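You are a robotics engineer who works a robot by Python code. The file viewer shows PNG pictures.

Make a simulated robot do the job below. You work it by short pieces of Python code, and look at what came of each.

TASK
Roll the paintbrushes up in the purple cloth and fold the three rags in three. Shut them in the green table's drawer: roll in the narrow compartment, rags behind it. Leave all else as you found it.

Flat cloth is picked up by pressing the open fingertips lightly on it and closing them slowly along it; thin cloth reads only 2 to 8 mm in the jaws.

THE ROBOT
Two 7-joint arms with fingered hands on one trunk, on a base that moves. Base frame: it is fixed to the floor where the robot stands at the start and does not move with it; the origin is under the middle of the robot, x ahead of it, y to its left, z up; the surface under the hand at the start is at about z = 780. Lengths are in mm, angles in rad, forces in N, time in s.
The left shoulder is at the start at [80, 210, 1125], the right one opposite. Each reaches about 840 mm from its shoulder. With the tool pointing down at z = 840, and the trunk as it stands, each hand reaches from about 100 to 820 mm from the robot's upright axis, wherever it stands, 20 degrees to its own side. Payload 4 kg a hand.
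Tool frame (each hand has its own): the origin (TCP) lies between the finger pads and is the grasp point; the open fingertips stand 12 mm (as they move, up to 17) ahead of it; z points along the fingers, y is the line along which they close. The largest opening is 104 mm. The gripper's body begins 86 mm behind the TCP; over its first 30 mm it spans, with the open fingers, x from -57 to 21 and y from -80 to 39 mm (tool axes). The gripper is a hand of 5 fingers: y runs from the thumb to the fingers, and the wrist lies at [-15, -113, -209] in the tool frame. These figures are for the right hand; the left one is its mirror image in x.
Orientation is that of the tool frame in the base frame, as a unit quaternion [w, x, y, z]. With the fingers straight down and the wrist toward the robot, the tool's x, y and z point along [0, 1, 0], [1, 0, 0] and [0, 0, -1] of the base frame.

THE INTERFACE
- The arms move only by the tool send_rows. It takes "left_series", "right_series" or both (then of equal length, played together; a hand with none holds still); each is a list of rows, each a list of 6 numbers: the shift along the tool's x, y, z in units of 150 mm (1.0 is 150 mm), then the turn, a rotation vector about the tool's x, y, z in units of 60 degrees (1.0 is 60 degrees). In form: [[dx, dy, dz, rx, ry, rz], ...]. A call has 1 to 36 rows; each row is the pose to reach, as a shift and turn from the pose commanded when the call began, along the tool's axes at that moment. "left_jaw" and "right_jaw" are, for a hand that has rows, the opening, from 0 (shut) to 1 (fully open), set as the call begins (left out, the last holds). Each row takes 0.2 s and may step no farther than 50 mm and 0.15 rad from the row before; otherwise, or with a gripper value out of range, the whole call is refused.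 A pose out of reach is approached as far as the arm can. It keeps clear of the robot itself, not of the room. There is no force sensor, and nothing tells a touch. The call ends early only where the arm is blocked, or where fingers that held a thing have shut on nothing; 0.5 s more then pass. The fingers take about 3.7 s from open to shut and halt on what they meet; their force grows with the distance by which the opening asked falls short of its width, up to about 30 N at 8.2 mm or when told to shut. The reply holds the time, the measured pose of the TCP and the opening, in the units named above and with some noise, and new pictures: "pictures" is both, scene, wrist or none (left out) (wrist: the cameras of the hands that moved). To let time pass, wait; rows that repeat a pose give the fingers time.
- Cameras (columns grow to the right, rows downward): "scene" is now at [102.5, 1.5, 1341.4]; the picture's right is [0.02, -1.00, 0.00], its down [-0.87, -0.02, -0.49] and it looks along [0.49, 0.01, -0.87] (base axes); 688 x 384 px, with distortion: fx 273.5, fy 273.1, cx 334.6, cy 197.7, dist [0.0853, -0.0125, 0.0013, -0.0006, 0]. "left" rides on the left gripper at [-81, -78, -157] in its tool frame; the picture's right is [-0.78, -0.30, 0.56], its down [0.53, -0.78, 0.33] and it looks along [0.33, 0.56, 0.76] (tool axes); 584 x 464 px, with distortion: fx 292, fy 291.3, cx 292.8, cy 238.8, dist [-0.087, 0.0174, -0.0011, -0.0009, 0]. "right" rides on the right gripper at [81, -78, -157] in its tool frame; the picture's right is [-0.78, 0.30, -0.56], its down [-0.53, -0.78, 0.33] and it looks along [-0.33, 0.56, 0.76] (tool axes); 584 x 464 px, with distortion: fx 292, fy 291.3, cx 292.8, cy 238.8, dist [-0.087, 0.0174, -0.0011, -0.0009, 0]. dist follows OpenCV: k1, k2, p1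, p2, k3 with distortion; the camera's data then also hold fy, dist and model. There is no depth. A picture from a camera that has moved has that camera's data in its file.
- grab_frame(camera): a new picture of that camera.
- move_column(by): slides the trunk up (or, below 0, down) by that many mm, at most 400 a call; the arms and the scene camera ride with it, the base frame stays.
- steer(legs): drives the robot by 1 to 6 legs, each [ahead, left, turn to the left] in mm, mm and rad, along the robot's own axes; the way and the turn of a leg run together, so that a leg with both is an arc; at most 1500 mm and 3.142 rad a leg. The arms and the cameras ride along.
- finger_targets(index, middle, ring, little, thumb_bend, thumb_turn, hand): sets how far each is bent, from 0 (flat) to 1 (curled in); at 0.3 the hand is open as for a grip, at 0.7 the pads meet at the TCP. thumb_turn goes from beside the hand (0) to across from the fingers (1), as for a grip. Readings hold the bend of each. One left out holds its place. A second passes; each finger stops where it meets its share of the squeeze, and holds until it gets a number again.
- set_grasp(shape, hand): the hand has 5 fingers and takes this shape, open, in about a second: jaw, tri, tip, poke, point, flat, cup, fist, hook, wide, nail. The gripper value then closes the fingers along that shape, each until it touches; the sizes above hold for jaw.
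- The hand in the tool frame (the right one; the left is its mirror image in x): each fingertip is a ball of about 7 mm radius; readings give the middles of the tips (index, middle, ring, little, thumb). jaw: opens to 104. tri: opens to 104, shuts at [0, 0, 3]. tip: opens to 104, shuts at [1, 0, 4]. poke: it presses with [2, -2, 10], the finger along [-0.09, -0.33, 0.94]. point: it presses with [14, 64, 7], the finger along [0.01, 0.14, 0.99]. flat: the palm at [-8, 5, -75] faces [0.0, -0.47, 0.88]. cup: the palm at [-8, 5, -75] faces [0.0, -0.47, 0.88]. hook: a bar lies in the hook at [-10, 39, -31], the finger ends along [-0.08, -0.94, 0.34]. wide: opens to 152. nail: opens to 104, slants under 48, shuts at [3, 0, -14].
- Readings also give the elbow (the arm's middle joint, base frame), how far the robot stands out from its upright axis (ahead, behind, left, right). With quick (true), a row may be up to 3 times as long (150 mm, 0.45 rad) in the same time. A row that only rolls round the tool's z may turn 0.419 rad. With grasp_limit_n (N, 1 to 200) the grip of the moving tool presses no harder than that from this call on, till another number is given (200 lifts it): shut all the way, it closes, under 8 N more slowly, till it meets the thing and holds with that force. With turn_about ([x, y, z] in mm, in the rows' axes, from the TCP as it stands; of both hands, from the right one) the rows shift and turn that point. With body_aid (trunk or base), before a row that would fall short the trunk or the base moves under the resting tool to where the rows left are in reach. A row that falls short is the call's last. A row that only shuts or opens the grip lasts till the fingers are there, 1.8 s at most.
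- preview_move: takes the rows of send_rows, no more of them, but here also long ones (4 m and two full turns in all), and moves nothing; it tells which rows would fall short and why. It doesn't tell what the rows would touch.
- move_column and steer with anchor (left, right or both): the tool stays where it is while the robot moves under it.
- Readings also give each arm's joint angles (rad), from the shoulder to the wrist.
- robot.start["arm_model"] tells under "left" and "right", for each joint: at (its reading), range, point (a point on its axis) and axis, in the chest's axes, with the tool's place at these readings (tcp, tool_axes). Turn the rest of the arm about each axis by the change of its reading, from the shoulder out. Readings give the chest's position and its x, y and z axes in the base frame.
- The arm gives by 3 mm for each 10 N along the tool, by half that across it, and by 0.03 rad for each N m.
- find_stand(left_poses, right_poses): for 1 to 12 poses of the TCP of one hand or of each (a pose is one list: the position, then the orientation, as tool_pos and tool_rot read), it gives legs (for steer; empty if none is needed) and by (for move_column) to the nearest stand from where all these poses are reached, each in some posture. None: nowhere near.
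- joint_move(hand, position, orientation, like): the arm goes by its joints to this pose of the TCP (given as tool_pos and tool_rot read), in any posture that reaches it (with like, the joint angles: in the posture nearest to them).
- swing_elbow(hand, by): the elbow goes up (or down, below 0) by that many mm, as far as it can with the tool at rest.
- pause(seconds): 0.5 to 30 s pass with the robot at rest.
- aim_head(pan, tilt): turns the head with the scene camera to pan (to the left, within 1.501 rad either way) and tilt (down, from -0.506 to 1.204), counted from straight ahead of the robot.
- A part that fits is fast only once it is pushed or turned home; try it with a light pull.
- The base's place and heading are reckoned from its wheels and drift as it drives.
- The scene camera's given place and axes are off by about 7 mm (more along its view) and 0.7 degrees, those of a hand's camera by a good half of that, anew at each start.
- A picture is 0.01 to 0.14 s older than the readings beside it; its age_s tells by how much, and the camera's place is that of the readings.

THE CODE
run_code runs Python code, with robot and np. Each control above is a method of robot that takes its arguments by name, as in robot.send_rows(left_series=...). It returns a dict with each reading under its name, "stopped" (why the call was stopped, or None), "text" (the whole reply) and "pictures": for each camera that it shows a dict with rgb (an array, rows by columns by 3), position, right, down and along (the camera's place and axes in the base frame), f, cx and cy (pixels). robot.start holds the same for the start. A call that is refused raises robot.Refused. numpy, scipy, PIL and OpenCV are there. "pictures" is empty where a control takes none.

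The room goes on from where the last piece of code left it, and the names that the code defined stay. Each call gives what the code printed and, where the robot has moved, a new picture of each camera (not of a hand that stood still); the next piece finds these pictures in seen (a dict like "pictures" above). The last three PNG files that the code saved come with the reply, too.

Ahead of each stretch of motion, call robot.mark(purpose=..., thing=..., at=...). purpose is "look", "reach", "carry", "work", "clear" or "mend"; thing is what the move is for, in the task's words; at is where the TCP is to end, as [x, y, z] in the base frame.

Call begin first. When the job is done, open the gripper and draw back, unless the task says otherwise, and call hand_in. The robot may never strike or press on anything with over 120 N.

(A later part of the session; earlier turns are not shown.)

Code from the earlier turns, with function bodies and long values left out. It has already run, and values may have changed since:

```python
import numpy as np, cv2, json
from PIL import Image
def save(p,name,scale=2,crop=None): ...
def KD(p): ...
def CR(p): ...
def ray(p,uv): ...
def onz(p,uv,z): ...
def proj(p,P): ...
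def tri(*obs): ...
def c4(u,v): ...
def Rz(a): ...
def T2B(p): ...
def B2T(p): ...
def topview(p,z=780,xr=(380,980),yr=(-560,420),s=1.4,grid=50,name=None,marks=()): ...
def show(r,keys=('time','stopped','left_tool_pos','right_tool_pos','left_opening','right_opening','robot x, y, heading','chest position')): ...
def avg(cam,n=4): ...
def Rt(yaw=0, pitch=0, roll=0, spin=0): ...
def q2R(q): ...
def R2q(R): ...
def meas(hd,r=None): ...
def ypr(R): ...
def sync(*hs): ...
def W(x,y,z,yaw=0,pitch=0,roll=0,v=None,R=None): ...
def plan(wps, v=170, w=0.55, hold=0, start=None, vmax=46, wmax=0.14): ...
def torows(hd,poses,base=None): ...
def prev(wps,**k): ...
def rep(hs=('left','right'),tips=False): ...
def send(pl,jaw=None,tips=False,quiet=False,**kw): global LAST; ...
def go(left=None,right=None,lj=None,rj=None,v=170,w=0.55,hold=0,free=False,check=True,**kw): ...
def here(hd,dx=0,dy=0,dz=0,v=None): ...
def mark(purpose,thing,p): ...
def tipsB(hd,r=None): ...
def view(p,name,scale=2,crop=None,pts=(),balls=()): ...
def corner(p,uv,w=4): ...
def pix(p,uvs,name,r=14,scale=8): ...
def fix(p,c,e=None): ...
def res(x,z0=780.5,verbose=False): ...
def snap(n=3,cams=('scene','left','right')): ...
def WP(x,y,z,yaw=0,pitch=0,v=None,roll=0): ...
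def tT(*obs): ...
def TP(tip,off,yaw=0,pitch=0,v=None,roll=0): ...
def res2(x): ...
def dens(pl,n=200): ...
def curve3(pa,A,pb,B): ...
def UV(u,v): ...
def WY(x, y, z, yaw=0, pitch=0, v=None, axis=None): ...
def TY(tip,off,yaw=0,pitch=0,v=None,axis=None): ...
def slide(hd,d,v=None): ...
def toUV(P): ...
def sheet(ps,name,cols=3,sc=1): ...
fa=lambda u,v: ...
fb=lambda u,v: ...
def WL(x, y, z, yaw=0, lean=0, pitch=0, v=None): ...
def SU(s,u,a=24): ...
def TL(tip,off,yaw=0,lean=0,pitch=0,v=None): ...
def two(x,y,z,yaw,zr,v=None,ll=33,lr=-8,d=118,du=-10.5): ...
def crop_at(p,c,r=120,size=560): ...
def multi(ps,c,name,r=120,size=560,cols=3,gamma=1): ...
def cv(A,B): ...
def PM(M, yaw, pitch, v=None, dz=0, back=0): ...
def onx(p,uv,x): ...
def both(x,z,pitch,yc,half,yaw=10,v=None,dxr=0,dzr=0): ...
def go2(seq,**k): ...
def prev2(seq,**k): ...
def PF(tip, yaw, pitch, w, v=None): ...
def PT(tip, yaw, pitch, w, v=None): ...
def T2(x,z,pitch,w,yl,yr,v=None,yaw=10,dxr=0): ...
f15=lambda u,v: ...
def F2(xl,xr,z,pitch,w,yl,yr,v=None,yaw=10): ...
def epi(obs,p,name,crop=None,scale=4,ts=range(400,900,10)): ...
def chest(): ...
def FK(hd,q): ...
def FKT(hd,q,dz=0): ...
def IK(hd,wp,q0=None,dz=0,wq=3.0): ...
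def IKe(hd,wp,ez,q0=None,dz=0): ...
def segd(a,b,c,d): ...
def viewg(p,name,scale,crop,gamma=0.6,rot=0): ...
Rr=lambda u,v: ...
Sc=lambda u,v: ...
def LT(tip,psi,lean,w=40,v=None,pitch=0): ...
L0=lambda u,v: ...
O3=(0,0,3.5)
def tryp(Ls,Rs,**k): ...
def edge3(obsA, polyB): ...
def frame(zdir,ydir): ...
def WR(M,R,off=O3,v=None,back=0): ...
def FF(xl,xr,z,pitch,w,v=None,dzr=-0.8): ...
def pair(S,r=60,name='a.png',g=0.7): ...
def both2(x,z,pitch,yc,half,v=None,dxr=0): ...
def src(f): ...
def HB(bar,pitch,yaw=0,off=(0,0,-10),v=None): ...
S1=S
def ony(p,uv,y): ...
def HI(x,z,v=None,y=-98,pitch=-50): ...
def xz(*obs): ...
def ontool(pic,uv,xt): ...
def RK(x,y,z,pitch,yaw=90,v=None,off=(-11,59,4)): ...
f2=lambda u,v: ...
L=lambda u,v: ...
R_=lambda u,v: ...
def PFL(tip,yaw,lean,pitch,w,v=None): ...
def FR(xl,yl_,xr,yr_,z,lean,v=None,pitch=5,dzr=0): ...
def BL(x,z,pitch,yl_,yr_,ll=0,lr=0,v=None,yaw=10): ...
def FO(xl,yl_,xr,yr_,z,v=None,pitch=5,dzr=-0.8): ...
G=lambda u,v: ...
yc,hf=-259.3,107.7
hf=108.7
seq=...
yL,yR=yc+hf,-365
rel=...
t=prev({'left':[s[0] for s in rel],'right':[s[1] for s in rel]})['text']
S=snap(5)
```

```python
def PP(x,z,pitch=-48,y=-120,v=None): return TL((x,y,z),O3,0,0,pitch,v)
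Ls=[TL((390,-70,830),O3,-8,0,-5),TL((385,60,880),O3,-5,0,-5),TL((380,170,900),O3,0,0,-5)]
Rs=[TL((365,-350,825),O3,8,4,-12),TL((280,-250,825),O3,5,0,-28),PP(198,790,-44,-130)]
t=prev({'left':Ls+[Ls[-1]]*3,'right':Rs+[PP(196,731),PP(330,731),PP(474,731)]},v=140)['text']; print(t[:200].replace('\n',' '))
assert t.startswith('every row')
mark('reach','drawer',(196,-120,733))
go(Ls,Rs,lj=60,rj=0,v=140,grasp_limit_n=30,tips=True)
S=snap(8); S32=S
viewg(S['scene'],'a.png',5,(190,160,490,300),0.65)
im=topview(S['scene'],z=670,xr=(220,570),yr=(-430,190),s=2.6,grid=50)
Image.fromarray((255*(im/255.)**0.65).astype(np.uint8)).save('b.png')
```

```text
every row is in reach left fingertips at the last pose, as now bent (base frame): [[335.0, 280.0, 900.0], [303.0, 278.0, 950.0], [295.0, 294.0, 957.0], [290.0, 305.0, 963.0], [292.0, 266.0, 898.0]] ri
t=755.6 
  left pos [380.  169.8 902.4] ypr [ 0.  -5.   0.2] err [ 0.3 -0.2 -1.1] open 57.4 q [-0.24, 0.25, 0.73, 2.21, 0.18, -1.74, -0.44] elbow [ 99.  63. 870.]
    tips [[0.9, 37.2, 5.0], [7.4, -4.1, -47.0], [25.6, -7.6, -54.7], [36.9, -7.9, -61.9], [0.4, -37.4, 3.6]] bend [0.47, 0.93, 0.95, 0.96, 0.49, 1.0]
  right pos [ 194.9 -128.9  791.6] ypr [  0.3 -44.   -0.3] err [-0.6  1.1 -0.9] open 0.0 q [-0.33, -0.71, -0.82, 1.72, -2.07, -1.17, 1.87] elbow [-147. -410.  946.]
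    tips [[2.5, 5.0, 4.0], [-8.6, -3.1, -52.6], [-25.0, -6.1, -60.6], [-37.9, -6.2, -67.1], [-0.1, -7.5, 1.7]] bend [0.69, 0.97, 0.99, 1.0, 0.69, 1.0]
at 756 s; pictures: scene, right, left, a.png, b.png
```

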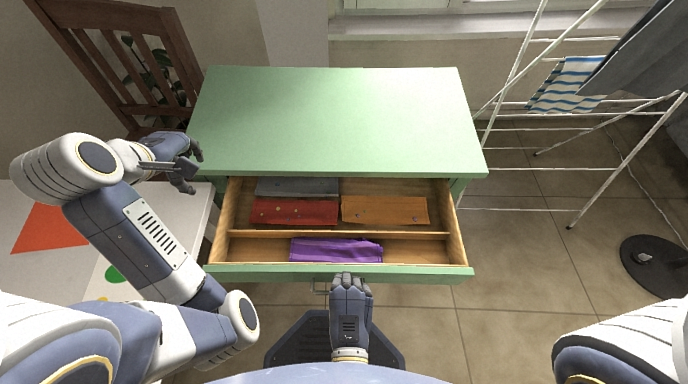

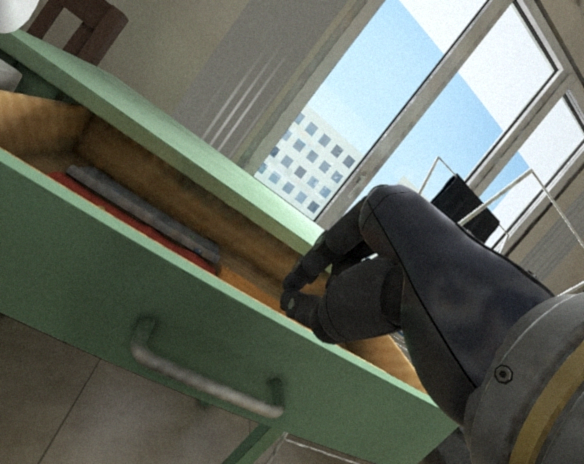

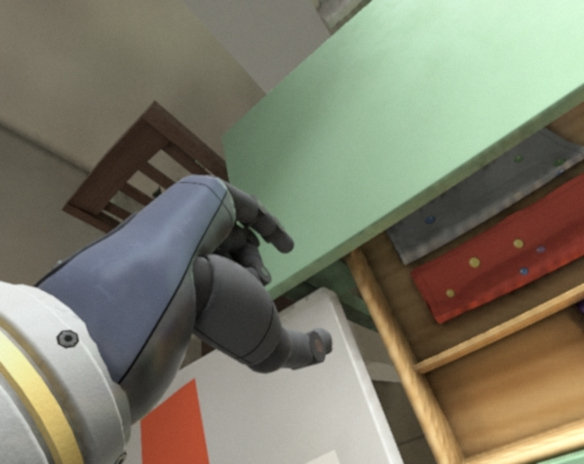

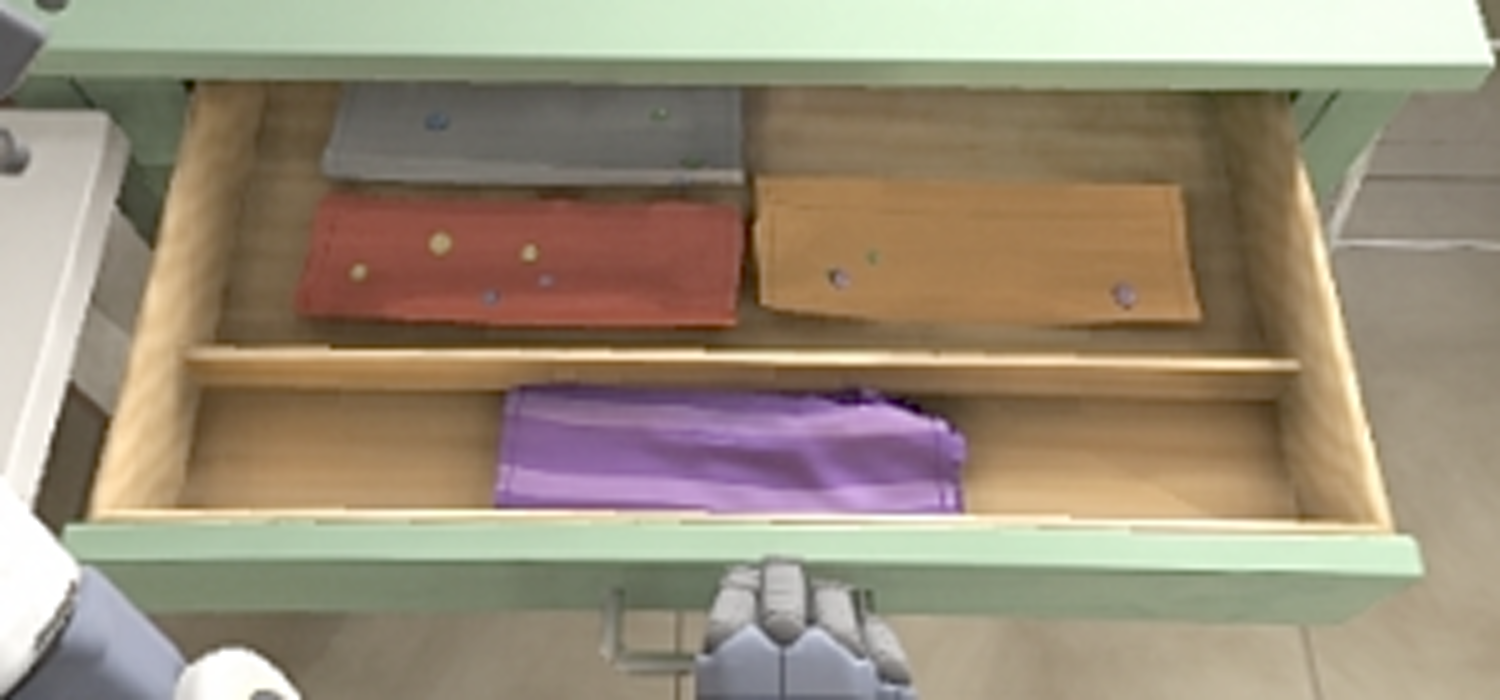

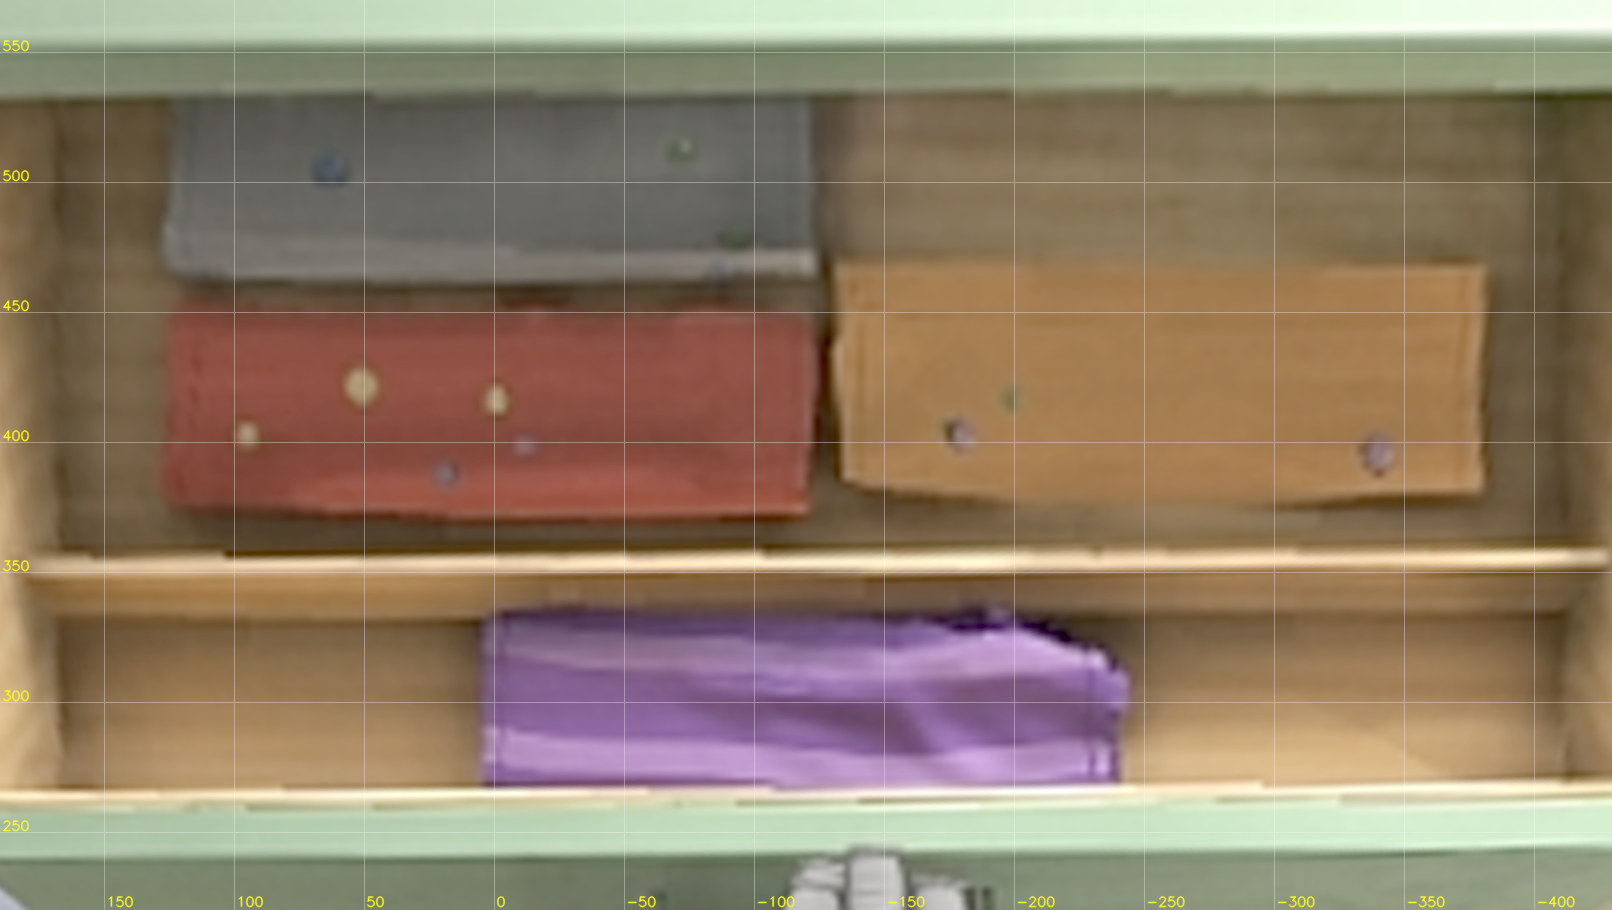

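```python
go(right=[PP(196,745,-48,-121,v=70),PP(203,731,v=40)],quiet=True)
mark('work','drawer',(470,-120,733))
go(right=[PP(225,731,v=25),PP(430,731,v=70),PP(455,731,v=30)],tips=True)
S=snap(4); S33=S
viewg(S['right'],'a.png',2,None,0.55); g=viewg(S['scene'],'b.png',5,(190,140,490,240),0.6)
```

```text
t=762.3 
  right pos [ 447.5 -118.7  732.8] ypr [  0.3 -47.9  -0. ] err [-4.9  1.3 -0.5] open 8.0 q [-0.12, -0.04, -0.69, 1.28, -1.78, -0.82, 1.93] elbow [  16. -346.  865.]
    tips [[3.8, 0.6, 1.0], [-8.6, -3.1, -52.6], [-25.0, -6.1, -60.6], [-37.9, -6.2, -67.1], [-1.0, -10.8, 2.1]] bend [0.73, 0.97, 0.99, 1.0, 0.65, 1.0]
at 768 s; pictures: scene, right, a.png, b.png
```

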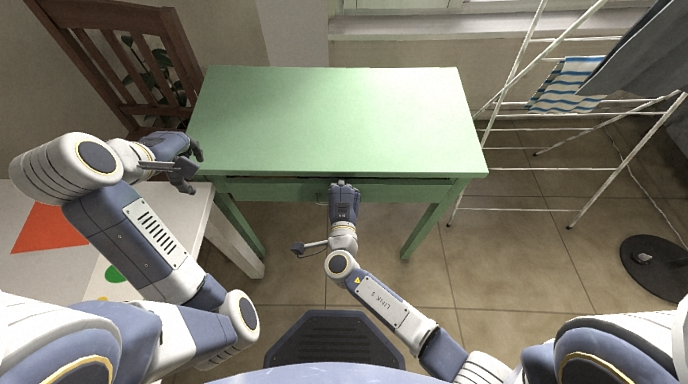

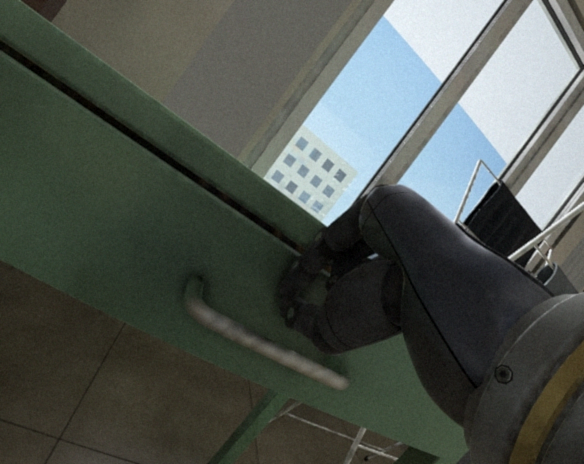

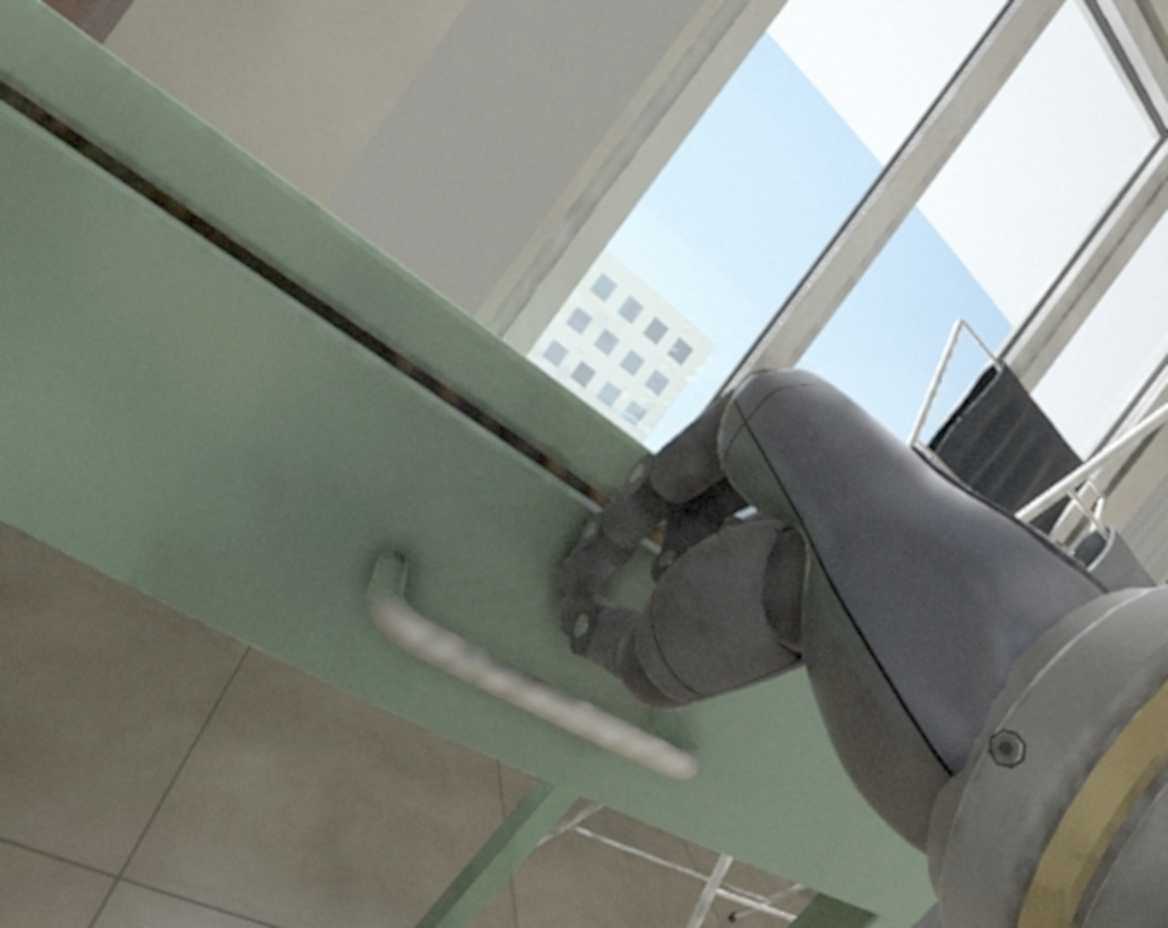

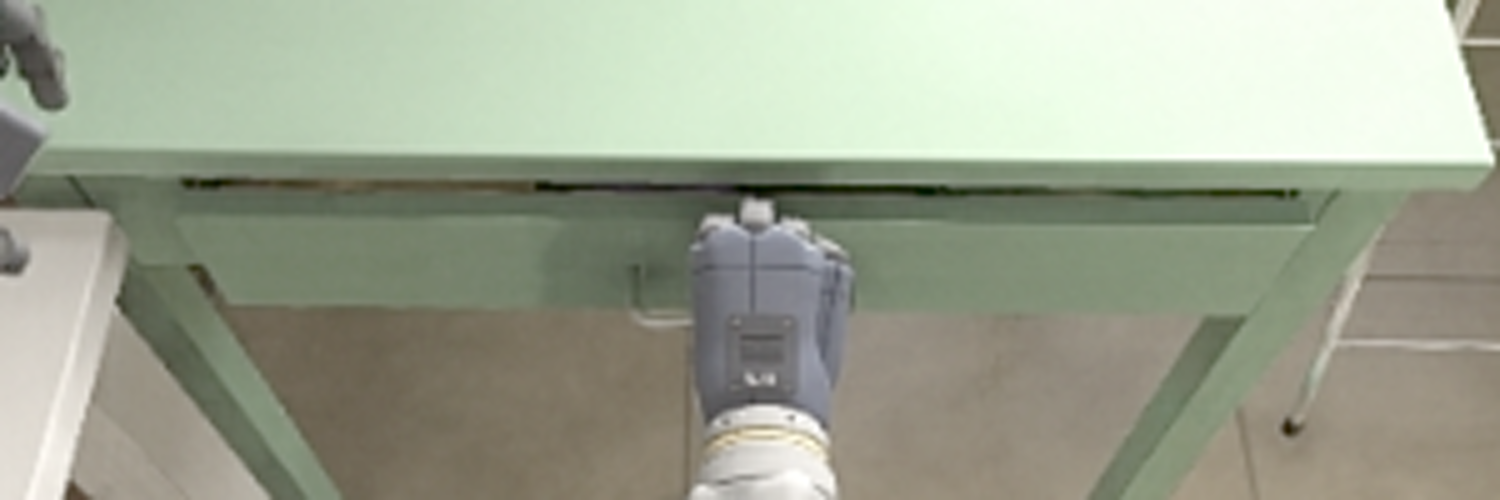

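```python
def rootx(S,uvR,uvS): return tT((S['right'],uvR),(S['scene'],uvS))
X,e=rootx(S,f2(390,562),g(640,266)); print('root now',X,e)
gap=478.5-X[0]; print(gap)
gap=float(np.clip(gap,18,26))
go(right=[PP(455+gap+3,731,v=15)],hold=1,tips=True)
S=snap(3); S34=S
viewg(S['right'],'a.png',2,None,0.55); g=viewg(S['scene'],'b.png',5,(190,140,490,240),0.6)
```

```text
root now [457.7 -62.8 699.9] [1.8, 1.8]
20.792286209344525
t=772.0 
  right pos [ 470.  -118.5  732.9] ypr [  0.2 -48.    0. ] err [-6.2  1.5 -0.4] open 9.9 q [-0.12, 0.02, -0.69, 1.24, -1.74, -0.81, 1.93] elbow [  36. -344.  863.]
    tips [[3.9, -0.9, 0.9], [-8.6, -3.1, -52.6], [-25.0, -6.1, -60.6], [-37.9, -6.2, -67.1], [-0.8, -11.4, 0.9]] bend [0.73, 0.97, 0.99, 1.0, 0.64, 1.0]
at 776 s; pictures: scene, right, a.png, b.png
```

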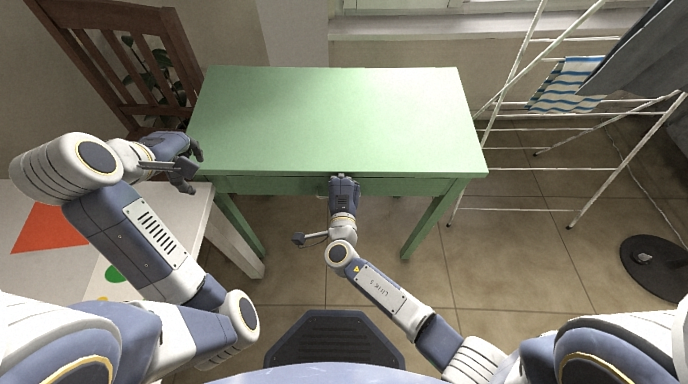

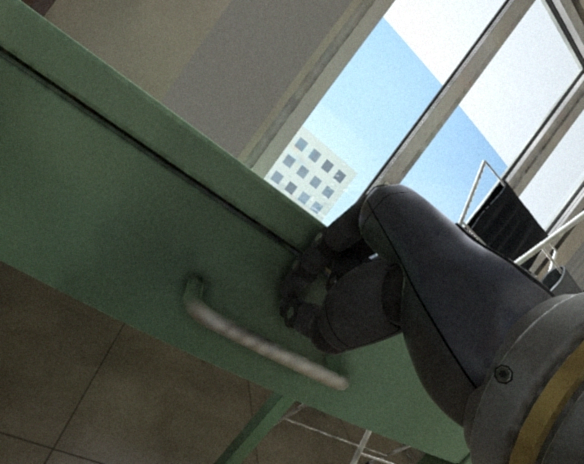

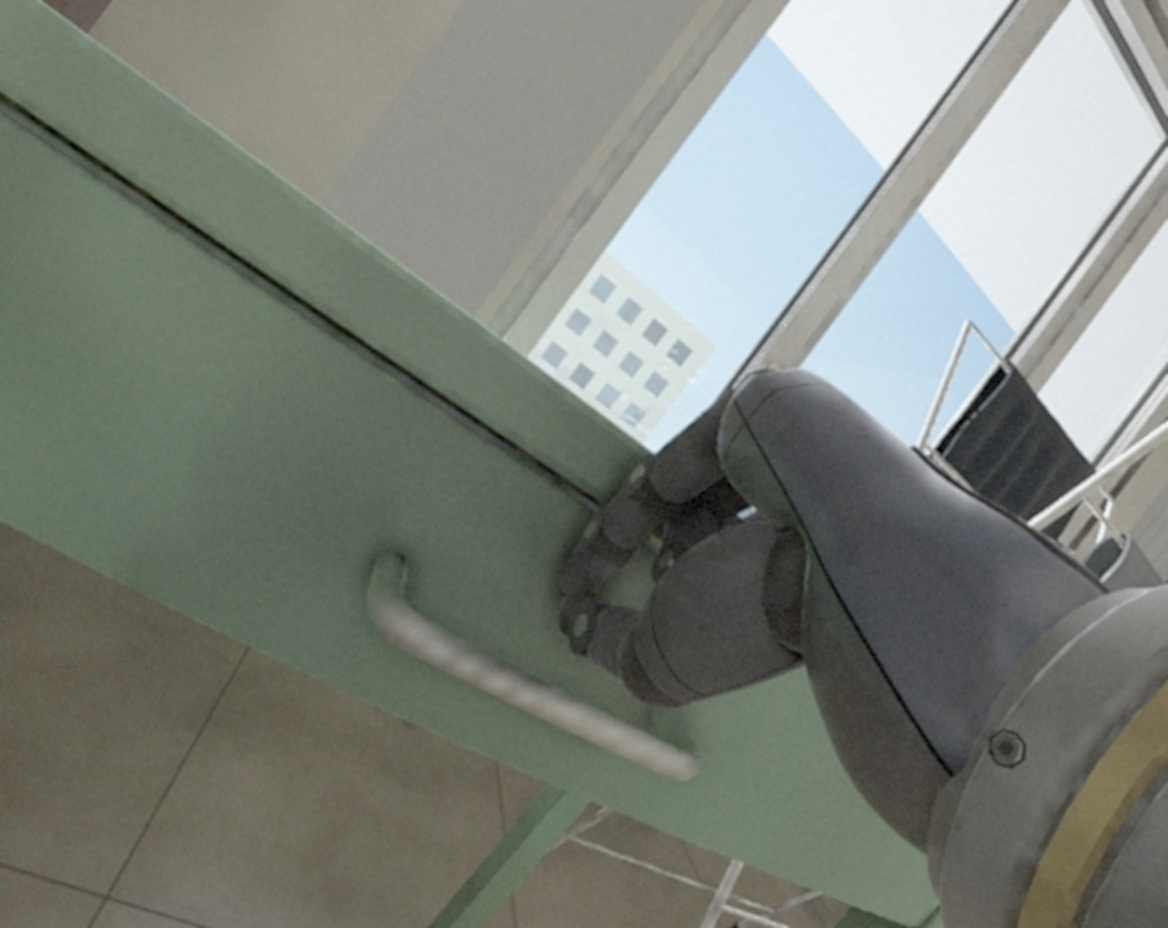

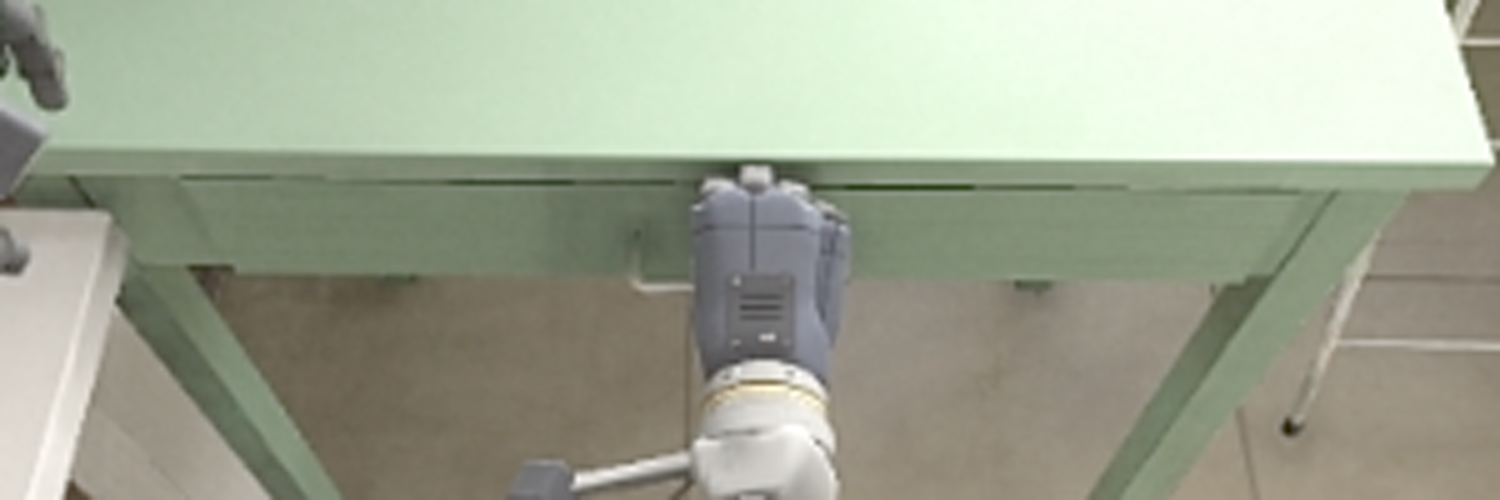

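```python
S=snap(8,('scene','right'))
def cr(p,c,s=10): 
    im=cv2.resize(np.ascontiguousarray(p['rgb'][c[1]:c[3],c[0]:c[2]]),None,fx=s,fy=s,interpolation=cv2.INTER_CUBIC); return (255*(im/255.)**0.55).astype(np.uint8)
rows=[np.hstack([cr(p,(305,168,335,204)),cr(p,(410,168,475,204)),cr(p,(240,168,280,204))]) for p in (S1['scene'],S['scene'])]
Image.fromarray(np.vstack(rows)).save('a.png')
for p in (S1['scene'],S['scene']):
    col=p['rgb'][186:202,380:410].astype(float).mean(1); s=col[:,0]-col[:,1]
    mid=(s[:3].mean()+s[-3:].mean())/2; i=np.where(s>mid)[0][0]; v=186+i-1+(mid-s[i-1])/(s[i]-s[i-1])
    print(round(v,2),B2T(onz(p,(395,v),652.7)).round(1),B2T(p['position']).round(1))
    col=p['rgb'][166:180,300:330].astype(float).mean(1).sum(1); d=np.diff(col); i=d.argmin(); vv=166+i+0.5+(d[i+1]-d[i-1])/(2*(2*d[i]-d[i-1]-d[i+1]))
    print('  table edge',round(vv,2),B2T(onz(p,(315,vv),780)).round(1))
```

```text
195.28 [ 480.8 -296.7  652.7] [  65.2 -120.1 1378.1]
  table edge 171.29 [477.4 -61.3 780. ]
195.84 [ 477.8 -296.5  652.7] [  62.2 -120.  1377.7]
  table edge 170.71 [478. -61. 780.]
at 785 s; pictures: a.png
```

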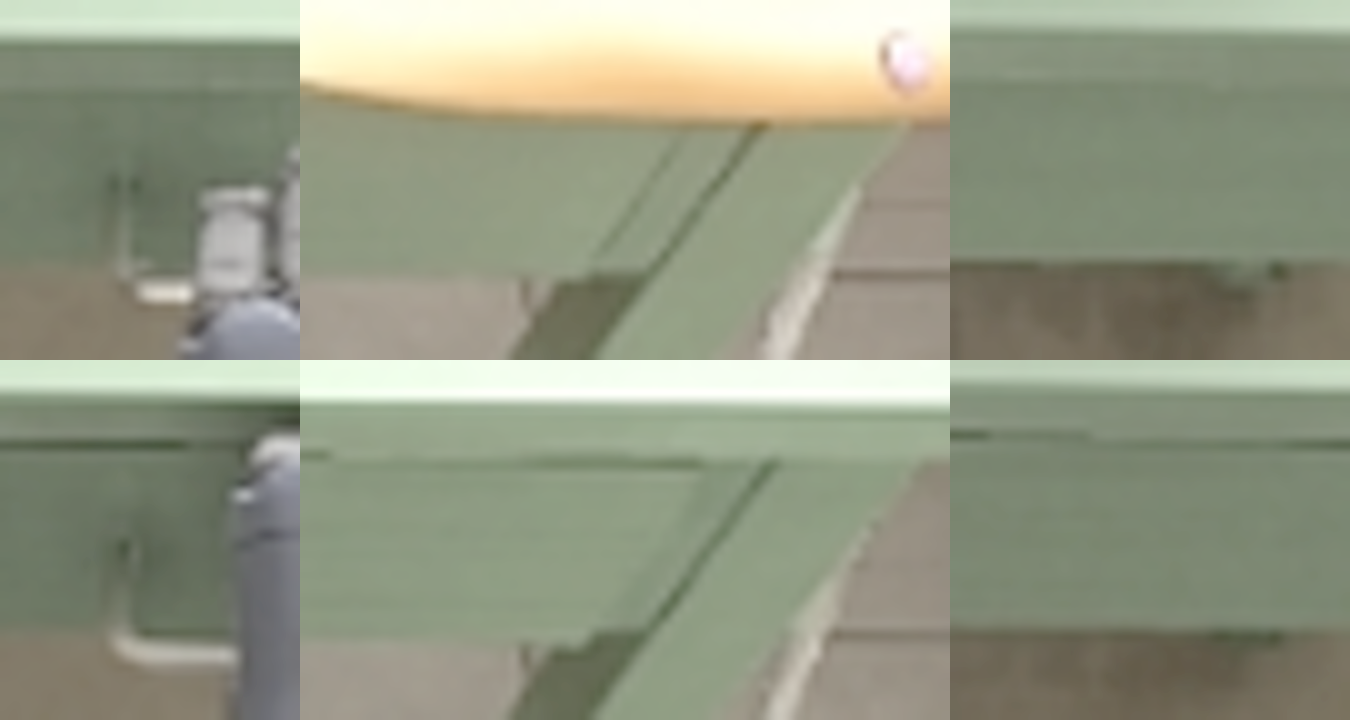

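```python
x0=455+gap+3
go(right=[PP(x0+6,731,-51,v=12)],hold=1,tips=True)
S=snap(4,('scene',))
def edges(p):
    col=p['rgb'][186:202,380:410].astype(float).mean(1); s=col[:,0]-col[:,1]
    mid=(s[:3].mean()+s[-3:].mean())/2; i=np.where(s>mid)[0][0]; v=186+i-1+(mid-s[i-1])/(s[i]-s[i-1])
    col=p['rgb'][166:180,300:330].astype(float).mean(1).sum(1); d=np.diff(col); i=d.argmin(); vv=166+i+0.5+(d[i+1]-d[i-1])/(2*(2*d[i]-d[i-1]-d[i+1]))
    return B2T(onz(p,(395,v),652.7))[0].round(1),B2T(onz(p,(315,vv),780))[0].round(1)
print(edges(S1['scene']),edges(S['scene']))
rows=[np.hstack([cr(p,(305,168,335,204)),cr(p,(410,168,475,204)),cr(p,(240,168,280,204))]) for p in (S1['scene'],S['scene'])]
Image.fromarray(np.vstack(rows)).save('a.png')
```

```text
t=788.3 
  right pos [ 473.4 -118.4  733.3] ypr [  0.1 -51.3  -0.1] err [-8.7  1.6  0.1] open 9.1 q [-0.13, 0.04, -0.7, 1.17, -1.83, -0.86, 2.03] elbow [  43. -342.  863.]
    tips [[4.5, -1.5, 0.3], [-8.7, -3.3, -54.0], [-25.0, -6.1, -60.6], [-37.9, -6.2, -67.1], [-2.1, -12.2, 1.1]] bend [0.73, 0.98, 0.99, 1.0, 0.64, 1.0]
(np.float64(480.8), np.float64(477.4)) (np.float64(479.7), np.float64(477.9))
at 790 s; pictures: scene, right, a.png
```

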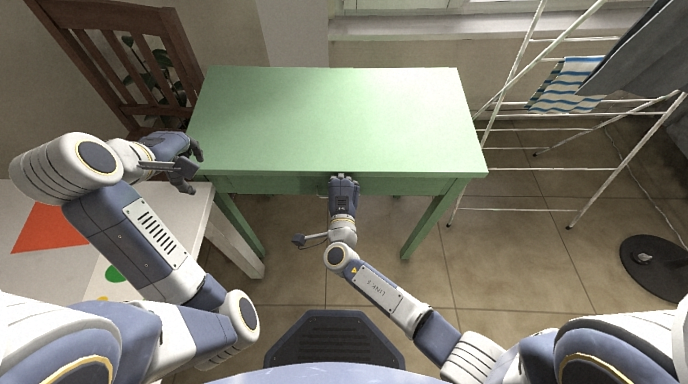

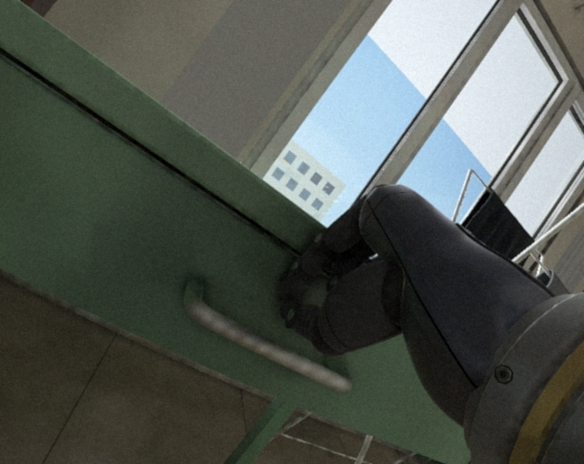

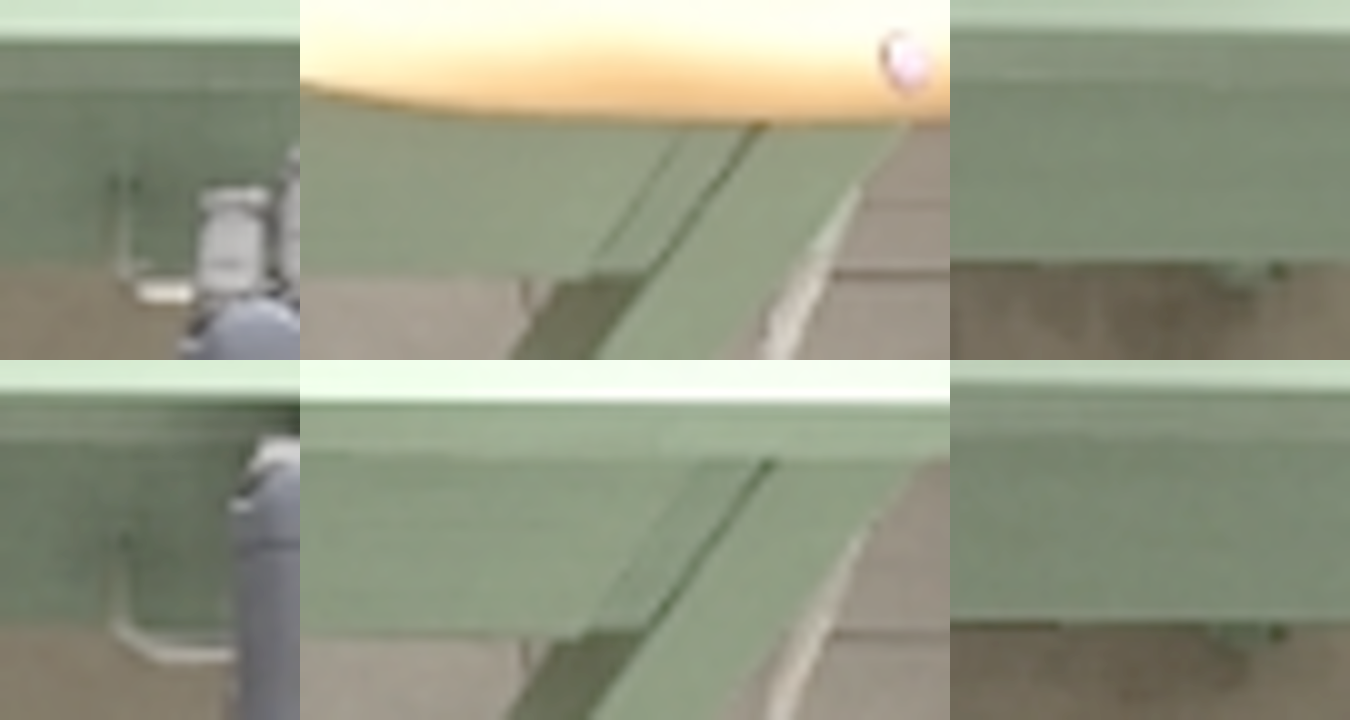

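```python
S=snap(8,('left','right'))
f=multi([S['left'],S['right'],S1['right']],(478,175,715),'a.png',r=70,size=620,gamma=0.5)
f=multi([S['right'],S34['right'],S1['right']],(478,-30,752),'b.png',r=25,size=620,gamma=0.5)
```

```text
at 799 s; pictures: a.png, b.png
```

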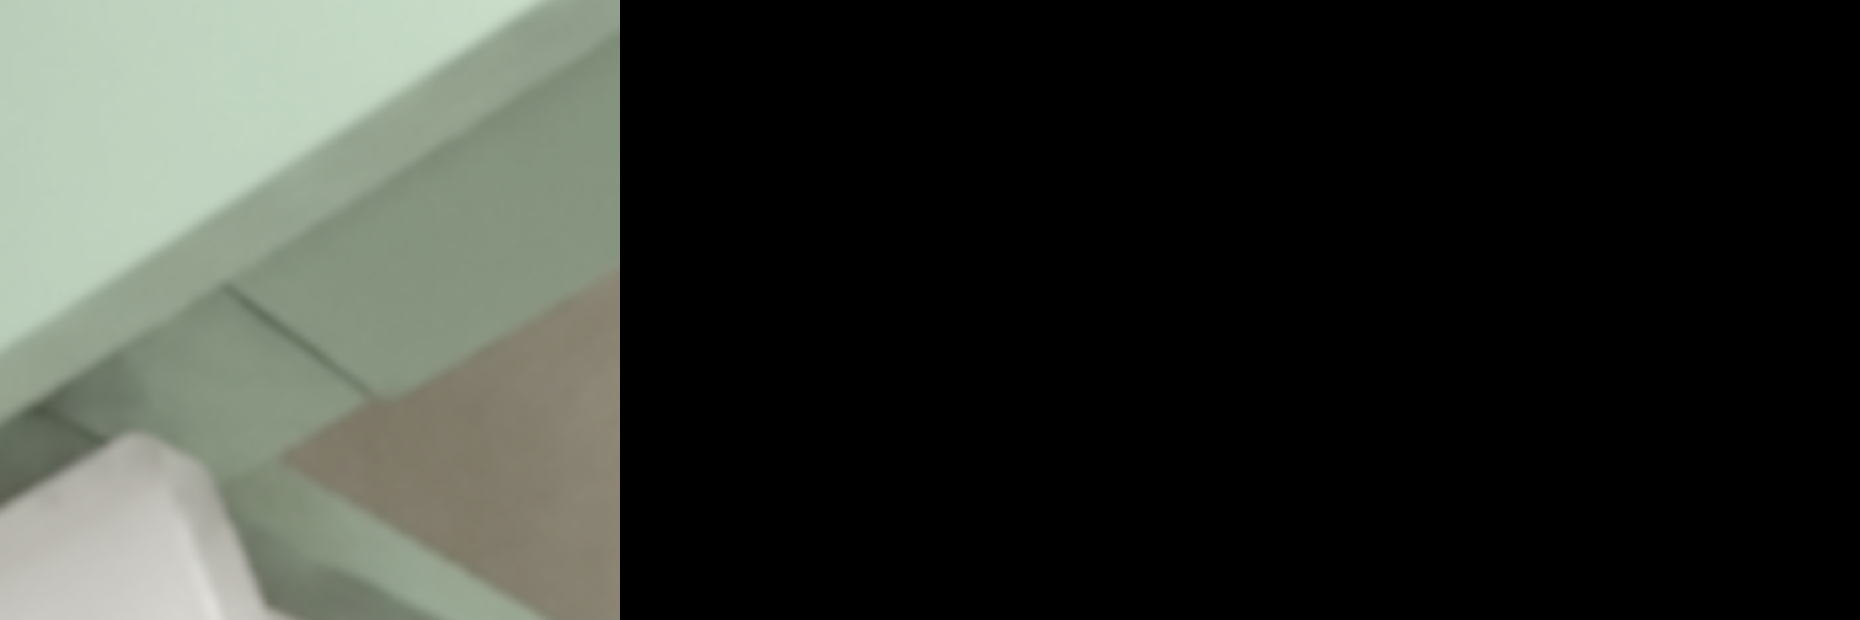

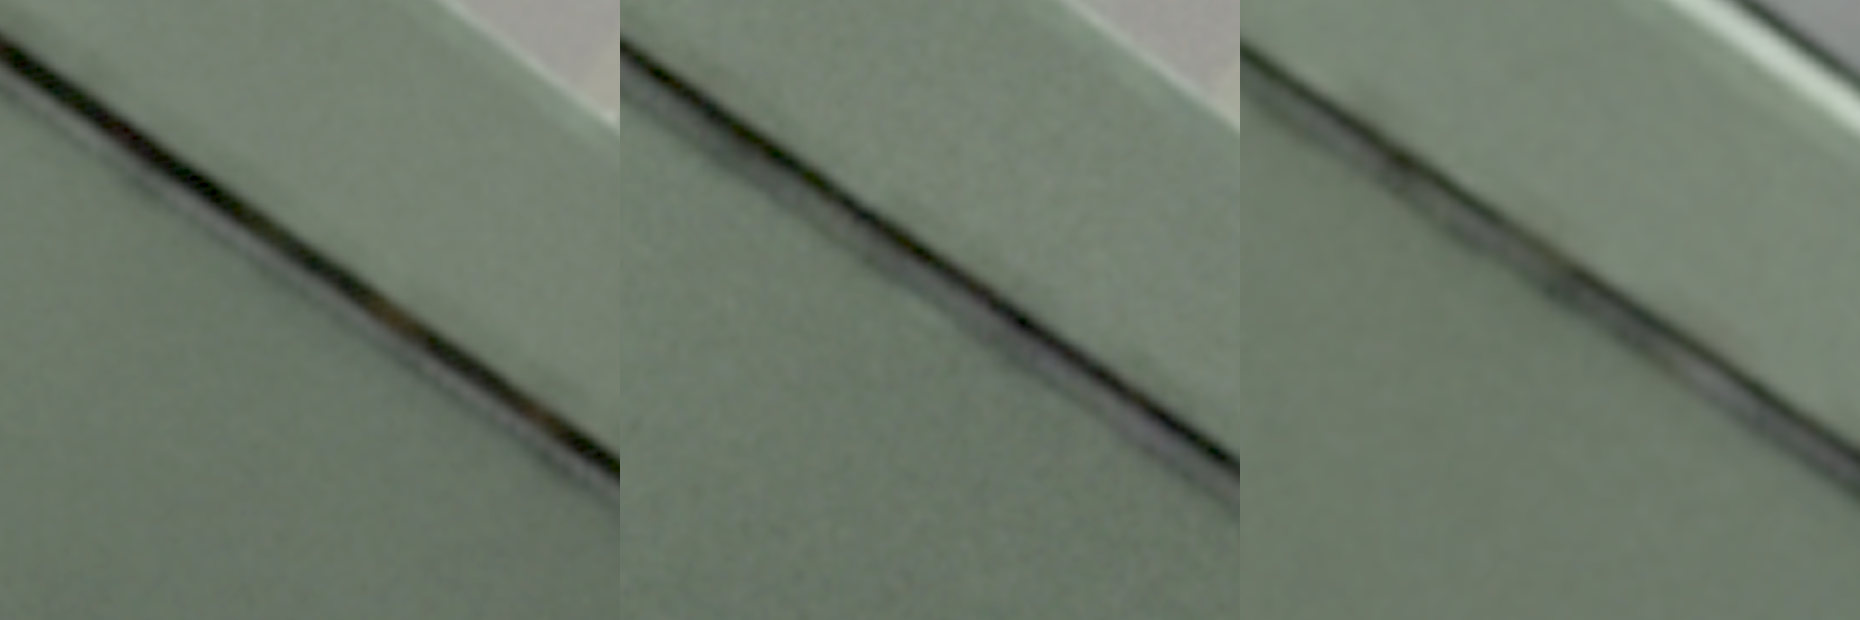

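```python
Rs=[PP(440,733,-50,v=60),PP(385,775,-42,-165,v=120),TL((330,-300,860),O3,5,0,-22,v=150)]
t=prev({'right':Rs})['text']; print(t[:160].replace('\n',' '))
assert t.startswith('every row')
mark('clear','drawer',(330,-300,863))
go(right=Rs[:1],quiet=True)
go(right=Rs[1:],rj=60,hold=2)
S=snap(8); S35=S
print(edges(S1['scene']),edges(S['scene']))
rows=[np.hstack([cr(p,(305,168,335,204)),cr(p,(410,168,475,204)),cr(p,(240,168,280,204))]) for p in (S1['scene'],S['scene'])]
Image.fromarray(np.vstack(rows)).save('a.png')
view(S['scene'],'b.png')
f=multi([S['left'],S['right']],(478,-100,715),'c.png',r=330,size=800,cols=2,gamma=0.6)
```

```text
every row is in reach right fingertips at the last pose, as now bent (base frame): [[399.0, -187.0, 861.0], [382.0, -208.0, 911.0], [384.0, -224.0, 917.0], [387
t=805.2 
  right pos [ 327.7 -299.2  862.7] ypr [  4.7 -21.9   0.1] err [-0.9  0.9 -0.5] open 61.9 q [-0.47, -0.64, 0.28, 2.4, -0.08, -0.76, 0.28] elbow [-133. -413.  936.]
(np.float64(480.8), np.float64(477.4)) (np.float64(480.4), np.float64(477.5))
at 805 s; pictures: scene, right, a.png, b.png, c.png
```

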